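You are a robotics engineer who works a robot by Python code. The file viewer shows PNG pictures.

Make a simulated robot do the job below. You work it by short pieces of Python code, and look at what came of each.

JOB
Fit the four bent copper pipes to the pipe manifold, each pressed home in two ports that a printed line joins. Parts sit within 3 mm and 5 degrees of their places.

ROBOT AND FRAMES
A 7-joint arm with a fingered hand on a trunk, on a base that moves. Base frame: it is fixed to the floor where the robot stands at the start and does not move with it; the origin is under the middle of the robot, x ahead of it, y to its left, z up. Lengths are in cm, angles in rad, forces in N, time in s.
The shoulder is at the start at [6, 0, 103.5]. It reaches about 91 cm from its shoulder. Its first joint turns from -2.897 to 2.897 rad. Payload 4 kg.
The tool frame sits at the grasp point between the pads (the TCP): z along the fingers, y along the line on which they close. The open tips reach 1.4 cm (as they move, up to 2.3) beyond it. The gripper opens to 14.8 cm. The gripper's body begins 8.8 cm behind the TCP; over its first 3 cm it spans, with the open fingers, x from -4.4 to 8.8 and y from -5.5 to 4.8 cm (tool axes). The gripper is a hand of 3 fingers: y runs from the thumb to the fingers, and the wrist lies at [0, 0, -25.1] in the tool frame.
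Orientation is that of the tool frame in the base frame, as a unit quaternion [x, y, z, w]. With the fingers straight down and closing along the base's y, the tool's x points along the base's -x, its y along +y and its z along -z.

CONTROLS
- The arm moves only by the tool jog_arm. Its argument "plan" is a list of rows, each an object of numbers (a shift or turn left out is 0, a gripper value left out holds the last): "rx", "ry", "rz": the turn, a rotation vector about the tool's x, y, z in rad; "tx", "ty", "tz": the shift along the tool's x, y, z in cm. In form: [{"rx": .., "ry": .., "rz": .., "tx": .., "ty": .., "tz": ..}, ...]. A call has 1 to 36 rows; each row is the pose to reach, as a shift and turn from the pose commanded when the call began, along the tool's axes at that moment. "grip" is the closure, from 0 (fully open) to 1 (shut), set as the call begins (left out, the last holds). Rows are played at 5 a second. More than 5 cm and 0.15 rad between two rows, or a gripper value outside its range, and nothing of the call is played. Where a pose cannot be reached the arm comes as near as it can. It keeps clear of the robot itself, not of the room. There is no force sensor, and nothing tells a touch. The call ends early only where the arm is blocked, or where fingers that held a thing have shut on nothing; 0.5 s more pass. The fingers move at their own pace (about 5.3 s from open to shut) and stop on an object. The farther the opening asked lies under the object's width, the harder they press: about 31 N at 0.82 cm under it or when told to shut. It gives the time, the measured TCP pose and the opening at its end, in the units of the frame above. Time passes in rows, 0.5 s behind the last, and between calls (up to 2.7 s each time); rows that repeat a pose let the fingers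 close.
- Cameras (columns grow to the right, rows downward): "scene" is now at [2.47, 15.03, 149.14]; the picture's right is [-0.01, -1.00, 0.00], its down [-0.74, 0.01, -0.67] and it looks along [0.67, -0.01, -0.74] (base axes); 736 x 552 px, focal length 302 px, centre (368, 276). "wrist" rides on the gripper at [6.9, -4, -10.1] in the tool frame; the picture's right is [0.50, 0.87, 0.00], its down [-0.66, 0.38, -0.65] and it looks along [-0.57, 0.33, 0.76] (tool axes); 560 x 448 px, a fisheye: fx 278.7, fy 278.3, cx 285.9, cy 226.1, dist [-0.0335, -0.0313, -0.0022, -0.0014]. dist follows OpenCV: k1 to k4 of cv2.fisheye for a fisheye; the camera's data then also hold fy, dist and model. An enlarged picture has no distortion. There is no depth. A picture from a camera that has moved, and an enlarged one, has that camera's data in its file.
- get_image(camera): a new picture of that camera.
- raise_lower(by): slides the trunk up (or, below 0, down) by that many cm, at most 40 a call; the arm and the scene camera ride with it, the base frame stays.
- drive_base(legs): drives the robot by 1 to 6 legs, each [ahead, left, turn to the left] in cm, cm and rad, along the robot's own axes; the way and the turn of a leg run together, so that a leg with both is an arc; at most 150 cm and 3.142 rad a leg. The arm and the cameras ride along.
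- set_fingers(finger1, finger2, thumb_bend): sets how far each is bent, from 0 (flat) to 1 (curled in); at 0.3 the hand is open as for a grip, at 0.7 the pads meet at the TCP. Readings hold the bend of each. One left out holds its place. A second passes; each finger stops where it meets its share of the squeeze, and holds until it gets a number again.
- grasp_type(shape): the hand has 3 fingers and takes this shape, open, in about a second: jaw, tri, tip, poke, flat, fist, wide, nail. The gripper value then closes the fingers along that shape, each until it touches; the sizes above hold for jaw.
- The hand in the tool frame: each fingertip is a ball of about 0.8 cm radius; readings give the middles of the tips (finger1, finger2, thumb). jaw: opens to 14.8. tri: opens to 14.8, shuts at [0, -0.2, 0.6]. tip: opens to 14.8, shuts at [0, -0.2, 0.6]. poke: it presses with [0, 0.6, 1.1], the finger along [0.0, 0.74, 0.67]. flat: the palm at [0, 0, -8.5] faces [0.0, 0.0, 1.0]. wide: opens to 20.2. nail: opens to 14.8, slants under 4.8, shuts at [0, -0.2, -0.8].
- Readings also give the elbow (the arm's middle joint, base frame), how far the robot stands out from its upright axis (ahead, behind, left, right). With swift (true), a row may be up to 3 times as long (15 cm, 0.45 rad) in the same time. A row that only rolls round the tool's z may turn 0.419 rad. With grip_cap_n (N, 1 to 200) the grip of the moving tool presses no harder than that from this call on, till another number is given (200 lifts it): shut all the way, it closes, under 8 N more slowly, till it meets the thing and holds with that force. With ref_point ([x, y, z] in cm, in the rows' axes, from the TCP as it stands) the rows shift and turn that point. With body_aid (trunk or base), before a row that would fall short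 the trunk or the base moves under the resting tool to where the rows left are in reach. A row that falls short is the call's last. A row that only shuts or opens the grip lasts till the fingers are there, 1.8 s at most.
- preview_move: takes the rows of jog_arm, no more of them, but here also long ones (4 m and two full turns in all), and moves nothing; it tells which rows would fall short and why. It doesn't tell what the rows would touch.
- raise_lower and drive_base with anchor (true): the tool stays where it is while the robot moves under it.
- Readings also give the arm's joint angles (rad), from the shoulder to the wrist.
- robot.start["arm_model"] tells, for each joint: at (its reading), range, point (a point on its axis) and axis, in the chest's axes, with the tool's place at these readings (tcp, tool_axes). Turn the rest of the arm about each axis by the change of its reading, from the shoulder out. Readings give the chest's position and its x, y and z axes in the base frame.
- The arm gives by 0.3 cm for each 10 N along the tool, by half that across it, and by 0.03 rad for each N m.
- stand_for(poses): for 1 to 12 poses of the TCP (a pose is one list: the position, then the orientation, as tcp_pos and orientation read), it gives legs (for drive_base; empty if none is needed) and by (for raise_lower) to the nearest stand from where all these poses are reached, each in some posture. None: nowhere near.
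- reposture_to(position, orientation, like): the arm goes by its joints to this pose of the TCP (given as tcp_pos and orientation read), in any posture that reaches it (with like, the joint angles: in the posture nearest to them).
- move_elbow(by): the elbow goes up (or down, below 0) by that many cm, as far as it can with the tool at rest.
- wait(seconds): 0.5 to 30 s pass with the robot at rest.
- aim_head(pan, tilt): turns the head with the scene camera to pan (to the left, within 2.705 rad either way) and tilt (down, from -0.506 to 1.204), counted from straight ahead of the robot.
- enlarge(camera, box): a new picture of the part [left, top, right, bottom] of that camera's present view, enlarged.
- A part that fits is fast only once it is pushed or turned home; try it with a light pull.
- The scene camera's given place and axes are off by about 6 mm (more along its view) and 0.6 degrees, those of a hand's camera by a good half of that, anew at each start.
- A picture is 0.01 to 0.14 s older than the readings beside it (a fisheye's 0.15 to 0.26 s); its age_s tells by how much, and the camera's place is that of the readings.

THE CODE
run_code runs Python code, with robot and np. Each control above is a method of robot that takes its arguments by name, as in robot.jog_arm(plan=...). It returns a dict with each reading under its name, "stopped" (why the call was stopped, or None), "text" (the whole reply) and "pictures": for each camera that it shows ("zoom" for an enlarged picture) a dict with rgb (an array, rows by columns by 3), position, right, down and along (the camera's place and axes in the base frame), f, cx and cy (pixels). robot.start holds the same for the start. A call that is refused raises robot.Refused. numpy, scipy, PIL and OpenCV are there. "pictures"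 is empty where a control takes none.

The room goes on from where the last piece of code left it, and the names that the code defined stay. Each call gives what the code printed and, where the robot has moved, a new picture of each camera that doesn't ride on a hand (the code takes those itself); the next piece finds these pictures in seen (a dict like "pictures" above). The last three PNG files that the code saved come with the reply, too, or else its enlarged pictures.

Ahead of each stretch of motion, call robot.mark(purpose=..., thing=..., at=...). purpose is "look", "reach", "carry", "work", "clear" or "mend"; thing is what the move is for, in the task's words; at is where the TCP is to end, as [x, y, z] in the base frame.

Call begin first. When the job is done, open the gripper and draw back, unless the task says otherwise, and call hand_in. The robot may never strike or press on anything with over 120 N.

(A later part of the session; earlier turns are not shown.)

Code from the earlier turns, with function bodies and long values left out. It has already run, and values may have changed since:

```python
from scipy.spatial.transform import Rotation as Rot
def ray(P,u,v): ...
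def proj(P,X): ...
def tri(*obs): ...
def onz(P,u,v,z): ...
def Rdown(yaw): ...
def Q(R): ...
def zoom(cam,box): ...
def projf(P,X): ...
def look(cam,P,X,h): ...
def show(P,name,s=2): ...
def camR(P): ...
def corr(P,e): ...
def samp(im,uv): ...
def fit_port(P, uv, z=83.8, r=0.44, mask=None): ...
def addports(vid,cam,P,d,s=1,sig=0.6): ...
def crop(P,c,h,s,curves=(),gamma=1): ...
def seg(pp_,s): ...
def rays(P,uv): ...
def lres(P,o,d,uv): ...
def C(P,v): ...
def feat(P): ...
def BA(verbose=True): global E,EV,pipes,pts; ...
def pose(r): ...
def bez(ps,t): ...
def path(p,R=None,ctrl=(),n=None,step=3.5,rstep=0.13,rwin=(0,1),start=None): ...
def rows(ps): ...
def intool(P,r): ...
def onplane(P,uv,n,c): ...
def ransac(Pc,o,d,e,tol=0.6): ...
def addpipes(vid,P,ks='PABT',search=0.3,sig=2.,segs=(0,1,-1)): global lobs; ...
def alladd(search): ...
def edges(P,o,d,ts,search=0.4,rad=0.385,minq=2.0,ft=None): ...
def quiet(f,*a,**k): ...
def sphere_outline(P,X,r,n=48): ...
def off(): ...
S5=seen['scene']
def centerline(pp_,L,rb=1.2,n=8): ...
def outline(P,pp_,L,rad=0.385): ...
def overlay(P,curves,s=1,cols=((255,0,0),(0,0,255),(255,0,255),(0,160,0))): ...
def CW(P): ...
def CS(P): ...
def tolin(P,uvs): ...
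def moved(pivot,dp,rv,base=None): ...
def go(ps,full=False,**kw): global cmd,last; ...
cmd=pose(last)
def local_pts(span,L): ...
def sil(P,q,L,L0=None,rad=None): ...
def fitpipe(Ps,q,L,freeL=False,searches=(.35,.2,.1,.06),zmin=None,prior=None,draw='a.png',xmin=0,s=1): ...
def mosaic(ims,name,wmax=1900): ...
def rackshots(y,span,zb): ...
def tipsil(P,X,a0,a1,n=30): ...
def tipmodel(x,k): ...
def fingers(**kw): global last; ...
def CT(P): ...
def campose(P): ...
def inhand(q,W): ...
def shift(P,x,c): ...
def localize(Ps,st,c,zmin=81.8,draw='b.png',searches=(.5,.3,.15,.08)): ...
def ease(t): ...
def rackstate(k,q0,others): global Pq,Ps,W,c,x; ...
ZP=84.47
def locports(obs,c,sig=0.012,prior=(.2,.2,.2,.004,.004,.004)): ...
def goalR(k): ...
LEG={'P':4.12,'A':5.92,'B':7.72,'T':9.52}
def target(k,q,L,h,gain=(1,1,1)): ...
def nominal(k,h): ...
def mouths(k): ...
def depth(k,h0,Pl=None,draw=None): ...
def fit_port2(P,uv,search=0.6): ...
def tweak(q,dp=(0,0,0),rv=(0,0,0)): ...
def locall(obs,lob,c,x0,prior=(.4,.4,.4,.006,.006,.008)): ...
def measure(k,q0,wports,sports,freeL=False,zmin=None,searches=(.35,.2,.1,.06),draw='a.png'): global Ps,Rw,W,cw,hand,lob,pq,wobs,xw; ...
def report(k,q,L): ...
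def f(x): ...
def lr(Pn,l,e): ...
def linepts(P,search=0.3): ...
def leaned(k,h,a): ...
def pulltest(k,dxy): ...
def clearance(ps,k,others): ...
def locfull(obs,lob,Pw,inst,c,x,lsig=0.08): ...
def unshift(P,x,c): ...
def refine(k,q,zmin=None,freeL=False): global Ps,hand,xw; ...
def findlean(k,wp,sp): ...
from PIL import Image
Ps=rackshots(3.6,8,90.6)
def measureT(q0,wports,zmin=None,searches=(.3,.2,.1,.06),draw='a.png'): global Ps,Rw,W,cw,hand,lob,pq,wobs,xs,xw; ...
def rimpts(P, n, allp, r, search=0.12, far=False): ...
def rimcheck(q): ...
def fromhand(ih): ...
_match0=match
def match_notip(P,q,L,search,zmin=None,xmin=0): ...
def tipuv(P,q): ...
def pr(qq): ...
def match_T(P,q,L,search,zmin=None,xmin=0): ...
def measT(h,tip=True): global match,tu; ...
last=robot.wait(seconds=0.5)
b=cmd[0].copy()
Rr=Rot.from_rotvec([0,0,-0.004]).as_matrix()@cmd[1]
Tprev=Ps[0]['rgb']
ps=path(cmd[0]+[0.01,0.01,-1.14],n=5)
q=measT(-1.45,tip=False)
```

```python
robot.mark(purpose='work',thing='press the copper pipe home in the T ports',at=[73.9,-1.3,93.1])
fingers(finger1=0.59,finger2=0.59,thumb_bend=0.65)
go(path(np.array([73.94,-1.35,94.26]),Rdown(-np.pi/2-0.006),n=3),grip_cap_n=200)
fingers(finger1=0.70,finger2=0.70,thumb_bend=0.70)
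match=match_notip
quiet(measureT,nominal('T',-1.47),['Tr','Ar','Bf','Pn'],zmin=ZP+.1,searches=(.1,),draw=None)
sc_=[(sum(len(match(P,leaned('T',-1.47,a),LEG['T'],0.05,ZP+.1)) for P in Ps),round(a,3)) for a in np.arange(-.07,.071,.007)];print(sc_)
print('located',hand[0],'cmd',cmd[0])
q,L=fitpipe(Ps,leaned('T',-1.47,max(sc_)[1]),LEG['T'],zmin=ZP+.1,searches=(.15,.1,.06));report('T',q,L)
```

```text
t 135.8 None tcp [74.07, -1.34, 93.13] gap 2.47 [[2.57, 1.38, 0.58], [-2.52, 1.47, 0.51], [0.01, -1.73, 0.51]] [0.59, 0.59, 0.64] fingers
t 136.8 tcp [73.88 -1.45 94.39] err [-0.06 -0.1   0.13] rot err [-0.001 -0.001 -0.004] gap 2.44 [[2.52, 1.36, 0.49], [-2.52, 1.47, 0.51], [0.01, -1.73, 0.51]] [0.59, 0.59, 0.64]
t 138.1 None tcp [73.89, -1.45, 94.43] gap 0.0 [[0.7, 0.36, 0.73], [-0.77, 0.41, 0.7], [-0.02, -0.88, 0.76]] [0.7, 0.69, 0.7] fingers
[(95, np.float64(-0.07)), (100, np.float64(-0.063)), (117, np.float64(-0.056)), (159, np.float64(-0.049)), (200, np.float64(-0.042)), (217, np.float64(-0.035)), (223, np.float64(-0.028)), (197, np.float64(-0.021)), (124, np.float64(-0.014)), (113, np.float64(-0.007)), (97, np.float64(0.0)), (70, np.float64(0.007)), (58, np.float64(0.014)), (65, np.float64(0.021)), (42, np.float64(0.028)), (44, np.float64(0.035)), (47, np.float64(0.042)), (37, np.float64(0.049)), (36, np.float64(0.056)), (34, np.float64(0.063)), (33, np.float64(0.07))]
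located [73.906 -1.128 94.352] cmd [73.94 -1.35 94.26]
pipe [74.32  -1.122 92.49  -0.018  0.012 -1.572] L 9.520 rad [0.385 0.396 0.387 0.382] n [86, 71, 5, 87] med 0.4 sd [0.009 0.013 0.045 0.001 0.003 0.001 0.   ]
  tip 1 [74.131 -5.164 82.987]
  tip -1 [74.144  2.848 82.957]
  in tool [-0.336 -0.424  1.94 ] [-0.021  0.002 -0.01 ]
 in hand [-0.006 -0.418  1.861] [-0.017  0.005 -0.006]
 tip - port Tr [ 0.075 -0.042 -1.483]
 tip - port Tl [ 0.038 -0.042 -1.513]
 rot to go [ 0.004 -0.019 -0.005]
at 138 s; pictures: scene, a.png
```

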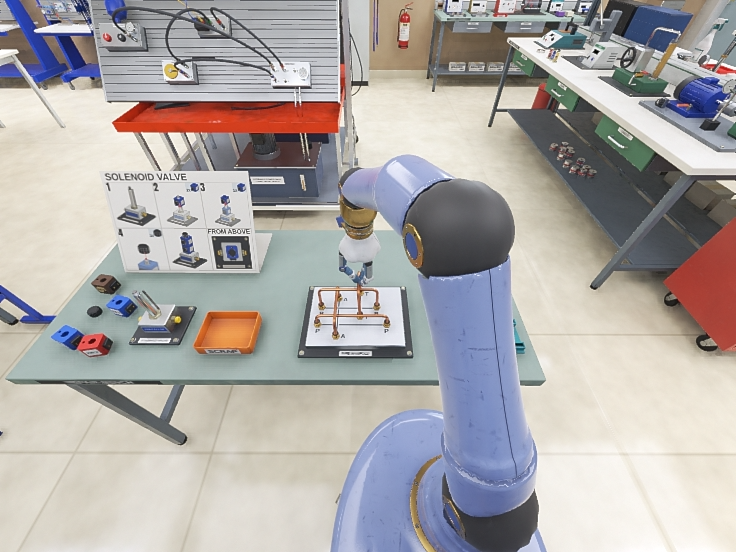

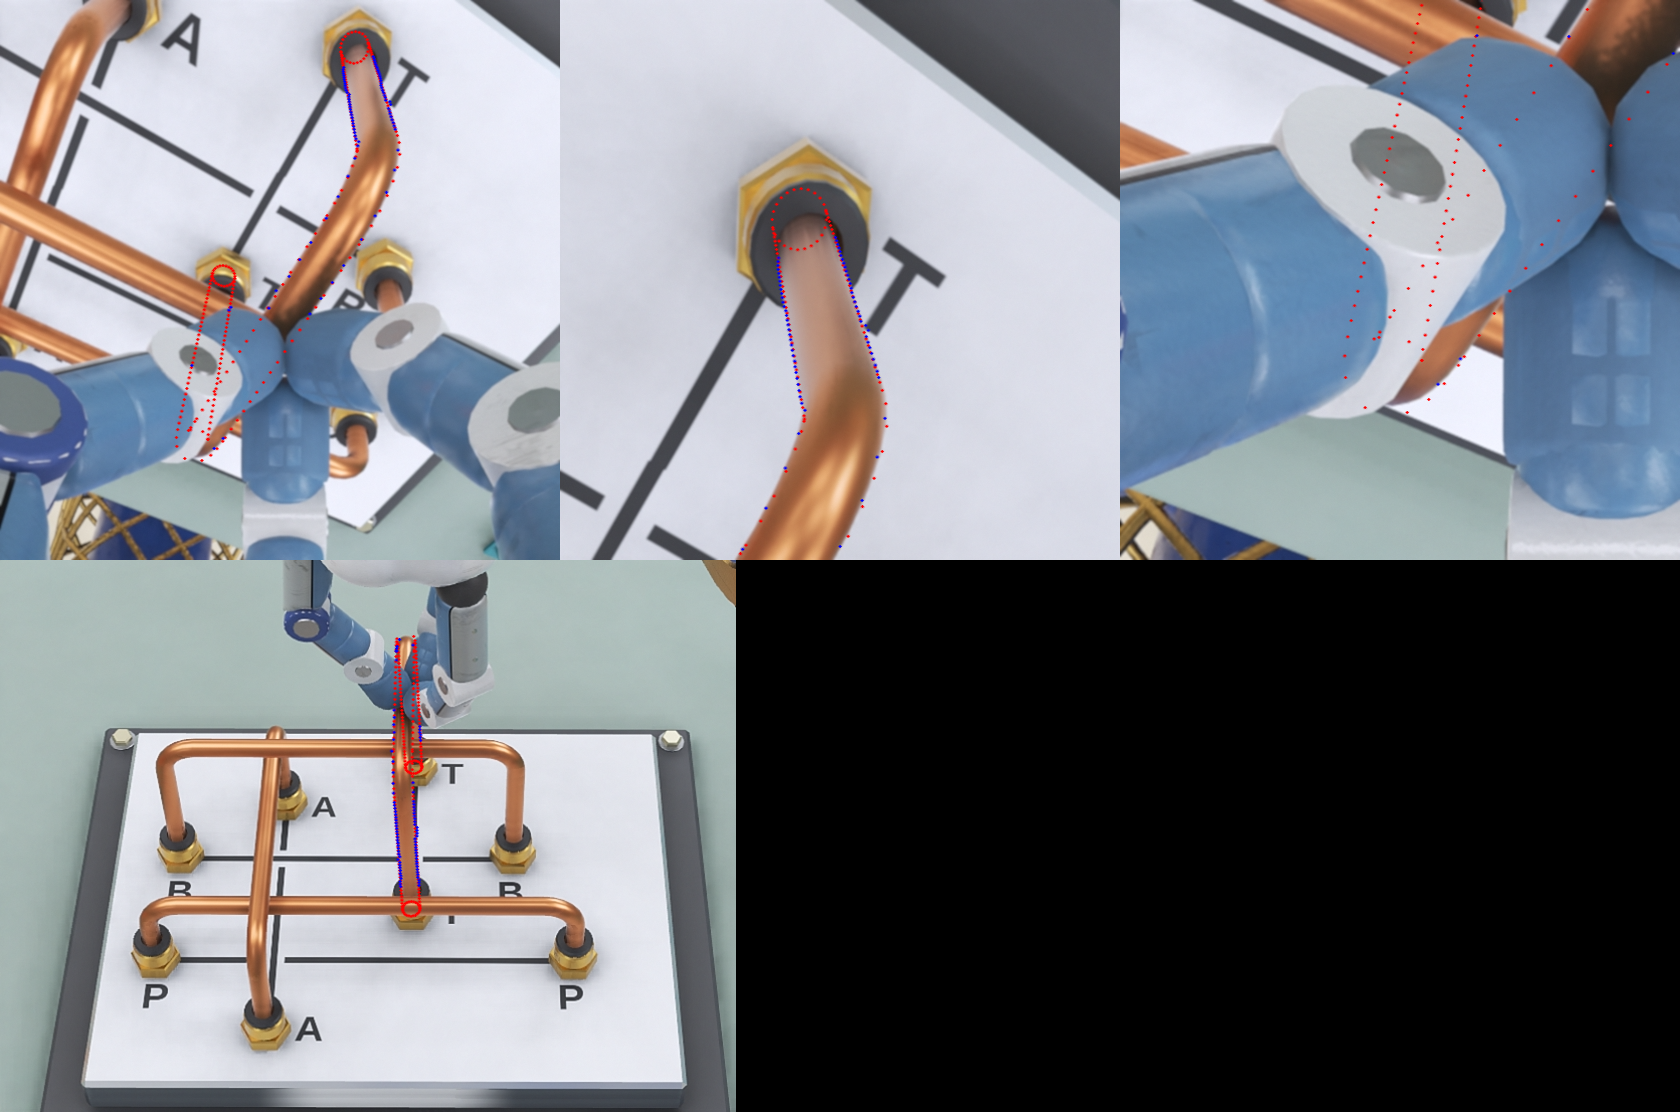

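```python
b=cmd[0].copy()
ps=[(b+[x_,0,z_],cmd[1]) for x_,z_ in ((0.05,-.1),(0.0,-.25),(-.05,-.5),(-.06,-.8),(-.06,-1.05),(-.06,-1.2),(-.06,-1.2))]
go(ps)
q,L=measureT(nominal('T',-1.62),['Tr','Ar','Bf','Bn'],zmin=ZP+.1,searches=(.2,.15,.1,.06))
```

```text
t 140.0 tcp [73.94 -1.42 93.87] err [ 0.06 -0.07  0.81] rot err [-0.009 -0.008 -0.004] gap 0.0 [[0.76, 0.55, 0.57], [-0.83, 0.54, 0.63], [-0.02, -0.71, 0.53]] [0.69, 0.69, 0.71]
Tr 0.6 Ar 0.37 Bf 0.47 Bn 0.51  shift [0.061 0.468 0.135] [-4.575  8.959  3.931] res {'Tr': 0.091, 'Ar': 0.042, 'Bf': 0.123, 'Bn': 0.132} lines 120 0.0067
 shift [0.005 0.418 0.051] [3.17  5.124 0.199] res {'Tr': 0.076, 'Ar': 0.023, 'Bf': 0.16, 'Bn': 0.144}
 scene shift [0.023 0.024 0.017] [ 0.001  0.058 -0.028]
 tcp located [73.768 -1.167 93.952] cmd [73.88 -1.35 93.06]
pipe [74.09  -1.114 92.344  0.     0.002 -1.573] L 9.520 rad [0.385 0.4   0.388 0.37 ] n [82, 66, 10, 88] med 0.32 sd [0.007 0.012 0.033 0.002 0.003 0.001 0.   ]
  tip 1 [74.071 -5.106 82.818]
  tip -1 [74.09   2.906 82.83 ]
  in tool [-0.32  -0.134  1.525] [-0.009 -0.01  -0.008]
 in hand [-0.065 -0.314  1.609] [-0.005 -0.007 -0.007]
 tip - port Tr [ 0.015  0.016 -1.652]
 tip - port Tl [-0.016  0.016 -1.64 ]
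 rot to go [-0.001 -0.001 -0.004]
at 140 s; pictures: scene, a.png
```

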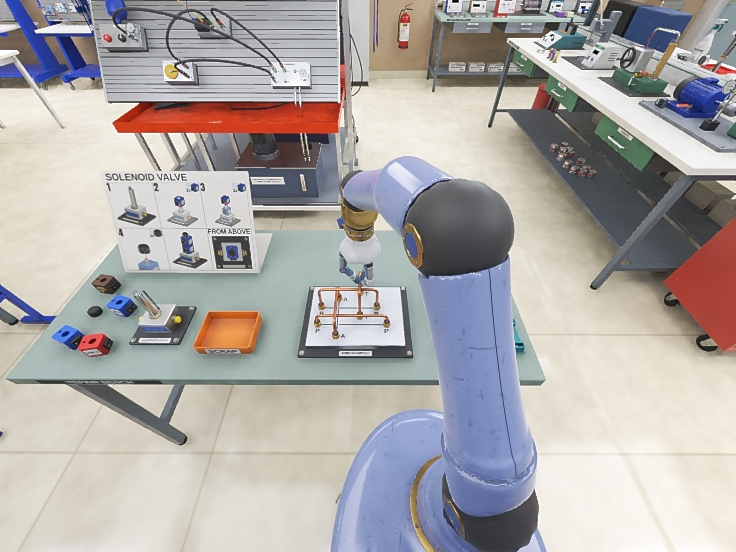

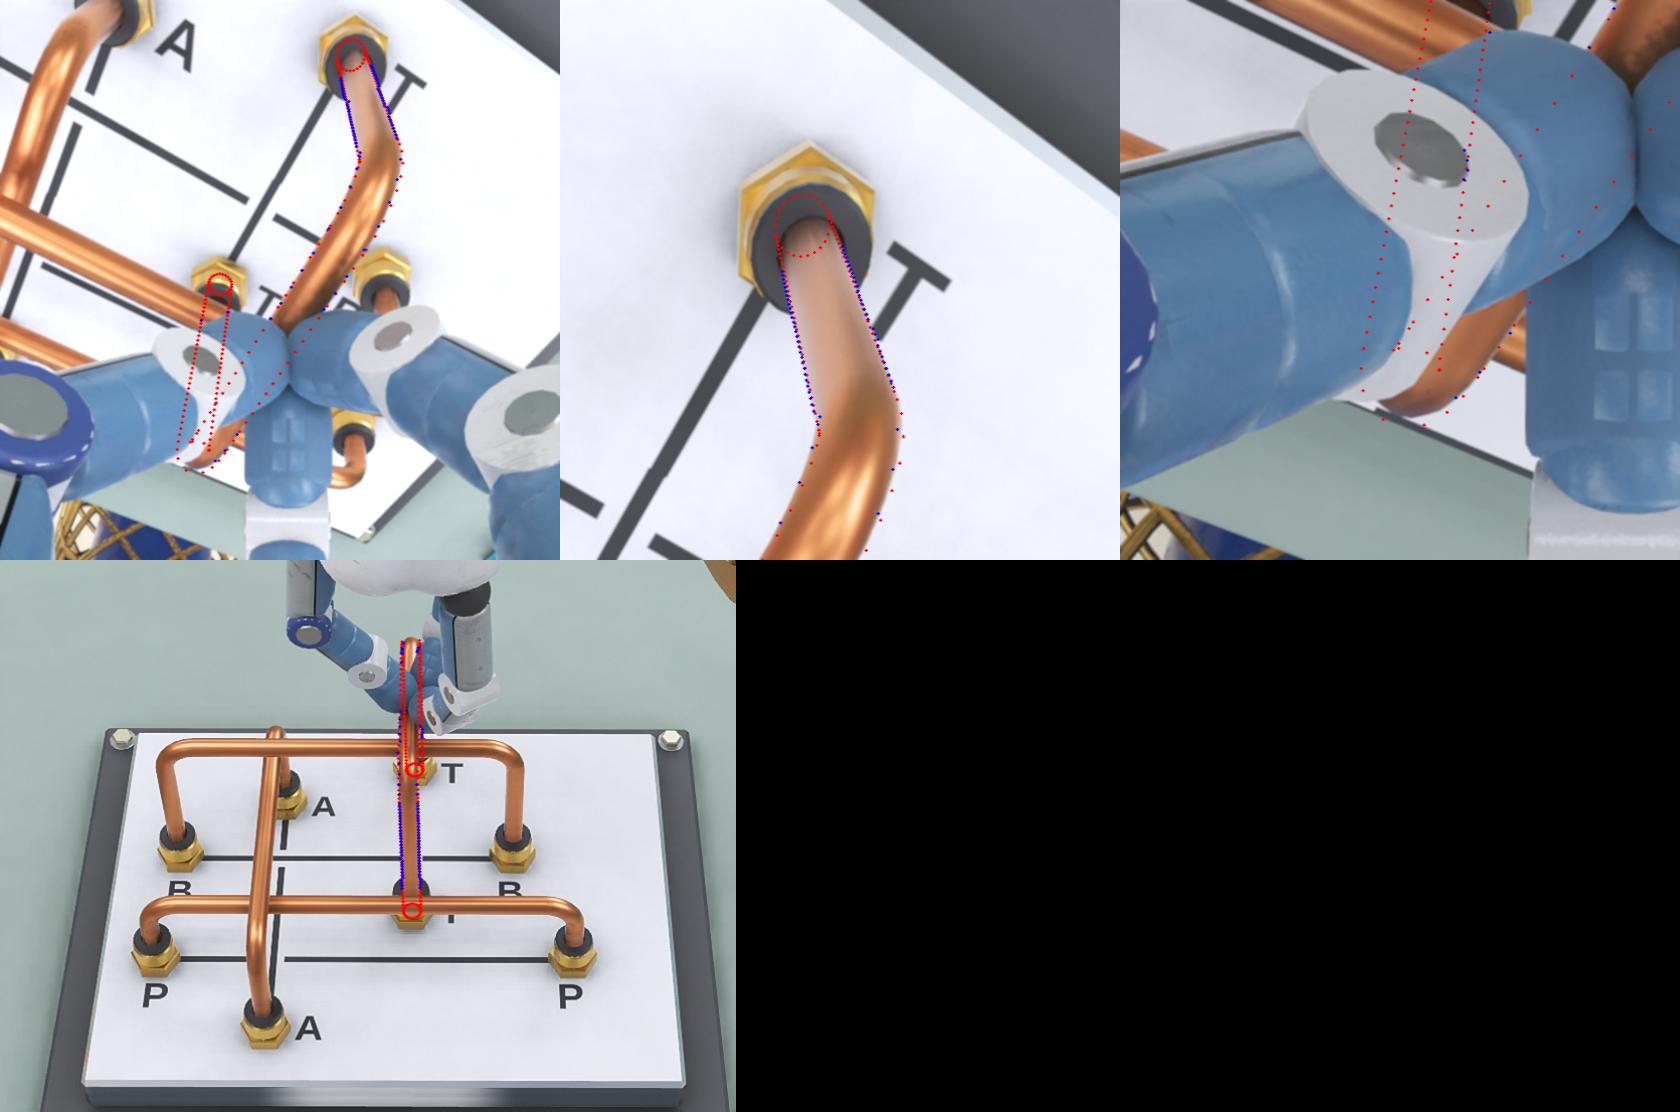

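```python
pulltest('T',[-0.09,0])
q,L=measureT(nominal('T',-1.6),['Tr','Ar','Bf','Bn'],zmin=ZP+.1,searches=(.2,.15,.1,.06))
```

```text
t 141.7 tcp [73.66 -1.42 93.16] err [-0.13 -0.07  0.1 ] rot err [ 0.001 -0.001 -0.005] gap 2.75 [[1.93, 1.16, 0.6], [-1.91, 1.14, 0.63], [0.0, -2.28, 0.61]] [0.62, 0.63, 0.63]
t 144.3 tcp [73.72 -1.42 93.17] err [-0.07  -0.07   0.108] rot err [-0.    -0.003 -0.005] gap 0.93 [[0.62, 0.55, 0.45], [-0.77, 0.56, 0.41], [0.0, -1.32, 0.61]] [0.7, 0.7, 0.66]
t 144.9 tcp [73.84 -1.39 93.11] err [ 0.05  -0.04  -0.252] rot err [ 0.003 -0.    -0.005] gap 0.84 [[0.64, 0.48, 0.64], [-0.85, 0.6, 0.51], [0.0, -1.32, 0.61]] [0.7, 0.69, 0.66]
hand rose [-0.073 -0.06   0.02 ]
Tr 0.59 Ar 0.34 Bf 0.45 Bn 0.49  shift [0.115 0.424 0.13 ] [-5.018 12.015  4.218] res {'Tr': 0.097, 'Bf': 0.129, 'Bn': 0.129} lines 120 0.0062
 shift [0.018 0.369 0.034] [ 4.087  4.22  -0.718] res {'Tr': 0.073, 'Bf': 0.163, 'Bn': 0.148}
 scene shift [ 0.023 -0.035  0.001] [ 0.008  0.05  -0.085]
 tcp located [73.644 -1.152 93.147] cmd [73.79  -1.35  93.362]
pipe [74.086 -1.14  92.334  0.002 -0.    -1.572] L 9.520 rad [0.385 0.398 0.386 0.372] n [89, 68, 17, 95] med 0.33 sd [0.007 0.012 0.029 0.001 0.003 0.002 0.   ]
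  tip 1 [74.092 -5.139 82.811]
  tip -1 [74.102  2.873 82.818]
  in tool [-0.25  -0.243  0.776] [ 0.001  0.002 -0.01 ]
 in hand [-0.012 -0.443  0.812] [ 0.003  0.004 -0.008]
 tip - port Tr [ 0.036 -0.017 -1.659]
 tip - port Tl [-0.004 -0.017 -1.652]
 rot to go [-0.001  0.001 -0.005]
at 145 s; pictures: scene, b.png, a.png
```

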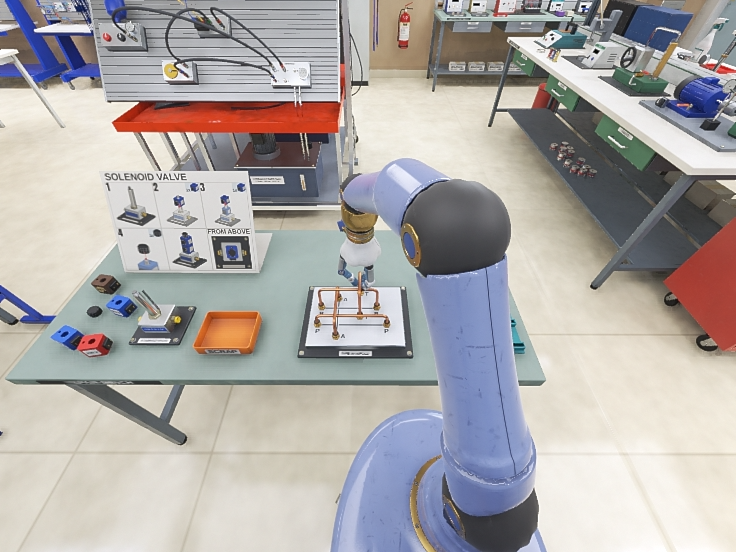

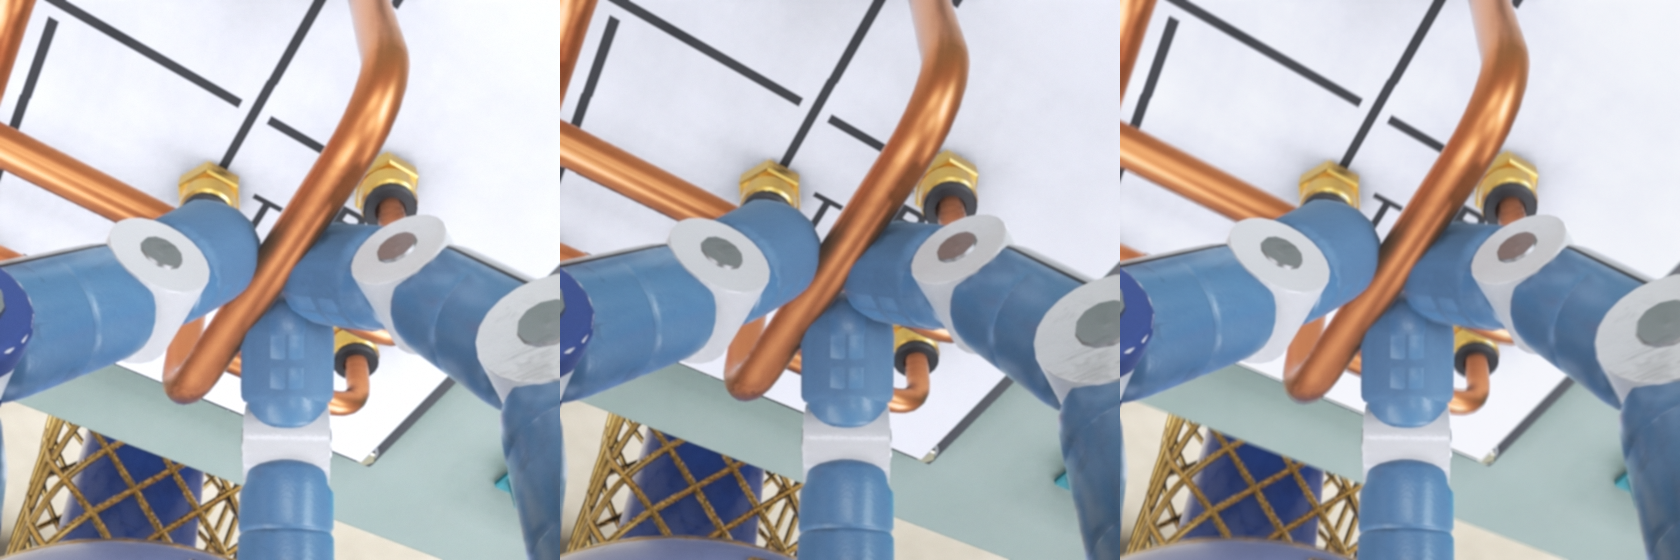

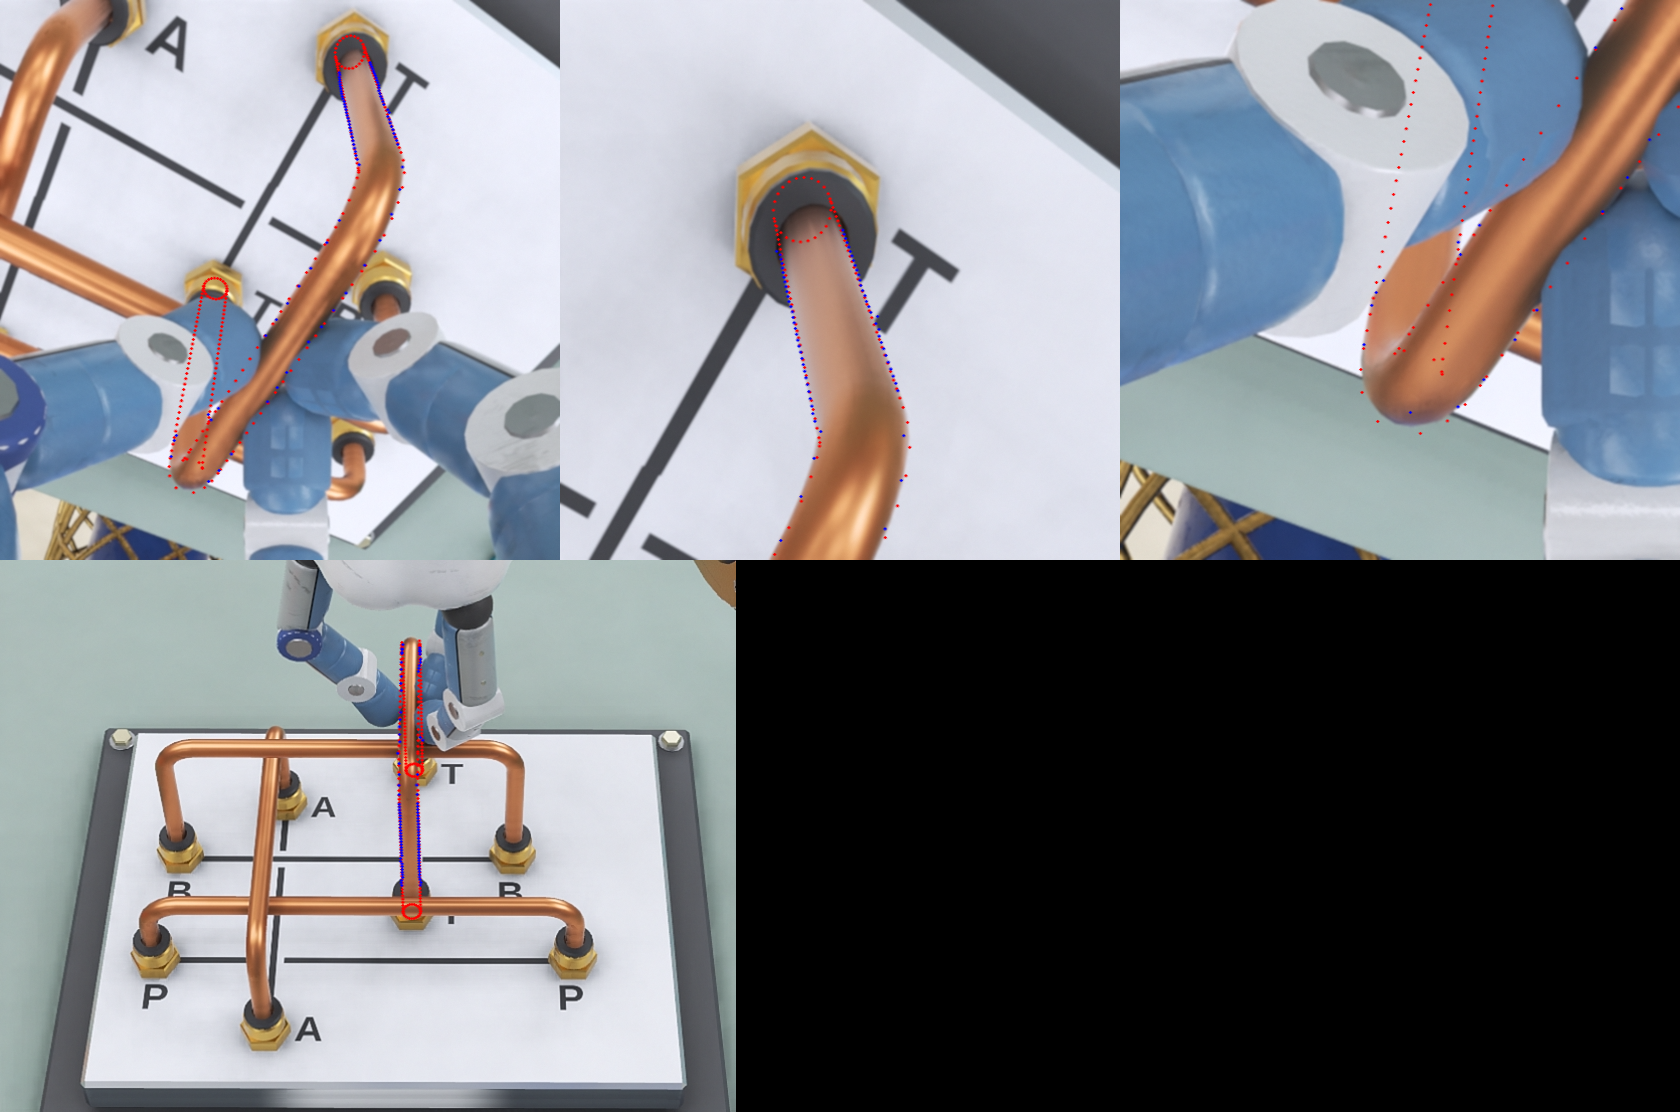

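```python
tg=np.array([71.0,1.0,114.0])
robot.mark(purpose='clear',thing='copper pipe in the T ports',at=[float(v) for v in tg])
go([cmd],grip=0.715)
ps=path(tg,ctrl=[cmd[0]+[0,0,5],cmd[0]+[0,0,13]],step=3.0)
go(ps,grip=0.0,grip_cap_n=200)
print(last['text'])
```

```text
t 147.1 tcp [73.83 -1.44 93.38] err [ 0.04  -0.09   0.018] rot err [-0.    -0.003 -0.005] gap 4.2 [[2.63, 1.48, 0.63], [-2.41, 1.49, 0.66], [-0.04, -2.92, 0.61]] [0.58, 0.59, 0.59]
t 149.7 tcp [ 70.98   0.96 114.01] err [-0.02 -0.04  0.01] rot err [-0.    -0.003 -0.005] gap 14.73 [[7.08, 4.06, 0.65], [-7.08, 4.13, 0.58], [0.04, -8.22, 0.61]] [0.3, 0.3, 0.3]
time_s: 149.7
tcp_pos: [70.98, 0.96, 114.01]
orientation: [-0.703, 0.711, -0.001, 0.001]
finger_gap: 14.73
shape: jaw
bend: [0.3, 0.3, 0.3]
fingertips: [[7.08, 4.06, 0.65], [-7.08, 4.13, 0.58], [0.04, -8.22, 0.61]]
joint angles: [-0.38, 0.265, -0.099, 1.295, 0.028, 1.581, 1.862]
elbow: [61.9, 32.1, 135.17]
joints allow a turn about the tool's z of: [1.222, -5.061]
trunk travel left (down, up): [-47.0, 12.0]
robot x, y, heading: [57.54, 49.75, -1.575]
stands out: [58.0, 34.0, 32.9, 31.4]
chest position: [57.76, 49.5, 103.51]
chest axes: [[-0.0027, -1.0, -0.0001], [1.0, -0.0027, -0.0001], [0.0001, -0.0001, 1.0]]
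head pan, tilt: [-0.007, 0.84]
at 150 s; pictures: scene
```

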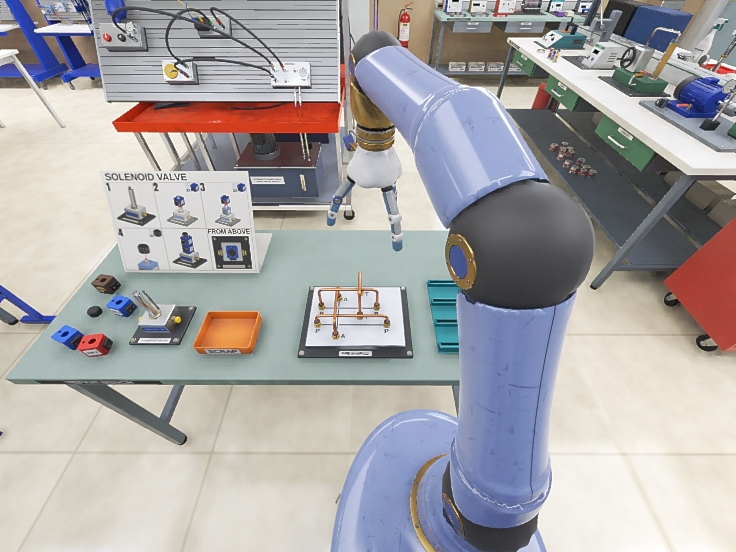

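```python
match=_match0
W=robot.get_image(camera='wrist')['pictures']['wrist'];cw,Rw=campose(W)
H=CS(look('scene',S5,[76,2,87.5],61));Z=CW(look('wrist',W,[76,1,87],105))
allp=[(nominal(k,-1.69),LEG[k]) for k in 'PABT']
x0=np.array([-.05,.35,.05,0,0,0]);Z0=shift(Z,x0,cw)
x=localize([Z0],allp,cw,zmin=ZP+.2,draw=None,searches=(.4,.25,.15,.1));Z1=shift(Z0,x,cw)
H=shift(H,np.array([.035,0,0,0,0,0]),np.zeros(3))
for k in 'PABT':
    q,L=quiet(fitpipe,[H,Z1],nominal(k,-1.6),LEG[k],zmin=ZP+.1,searches=(.2,.12,.08),draw=None)
    qn=nominal(k,-1.69)
    print(k,'offset',q[:3]-qn[:3],'tilt deg',np.degrees((Rot.from_rotvec(q[3:6])*Rot.from_rotvec(qn[3:6]).inv()).magnitude()).round(2),'depth',[round(float(ZP-(seg(q,s)[0]+seg(q,s)[1]*L)[2]),2) for s in(1,-1)])
mosaic([H['rgb'],Z['rgb']],'a.png');Image.fromarray(W['rgb']).save('b.png')
```

```text
cam shift [ 0.106 -0.002 -0.208] [-0.98   0.449 -2.222] med 0.7281047920059069
P offset [ 0.016  0.006 -0.021] tilt deg 1.79 depth [1.7, 1.72]
A offset [ 0.015 -0.086 -0.053] tilt deg 1.12 depth [1.85, 1.63]
B offset [-0.004  0.015 -0.006] tilt deg 0.51 depth [1.68, 1.71]
T offset [-0.002 -0.021  0.053] tilt deg 0.71 depth [1.59, 1.69]
at 150 s; pictures: a.png, b.png
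```

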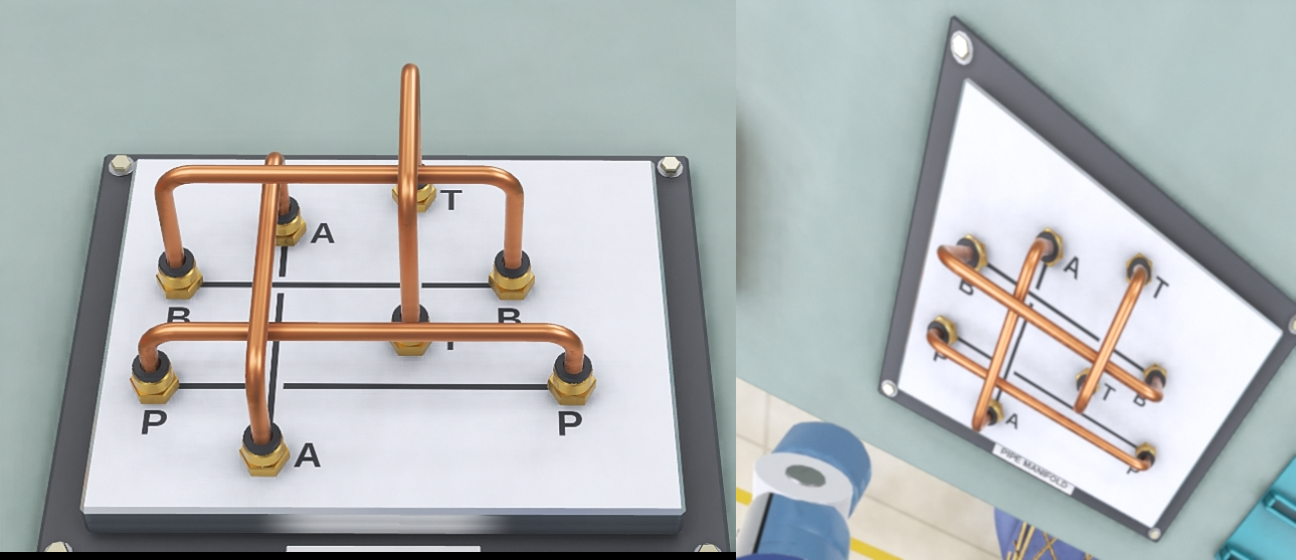

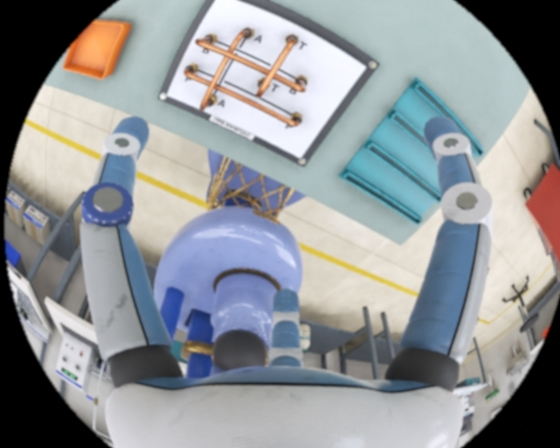

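Request:
hand_in()

```text
Handed in.
```

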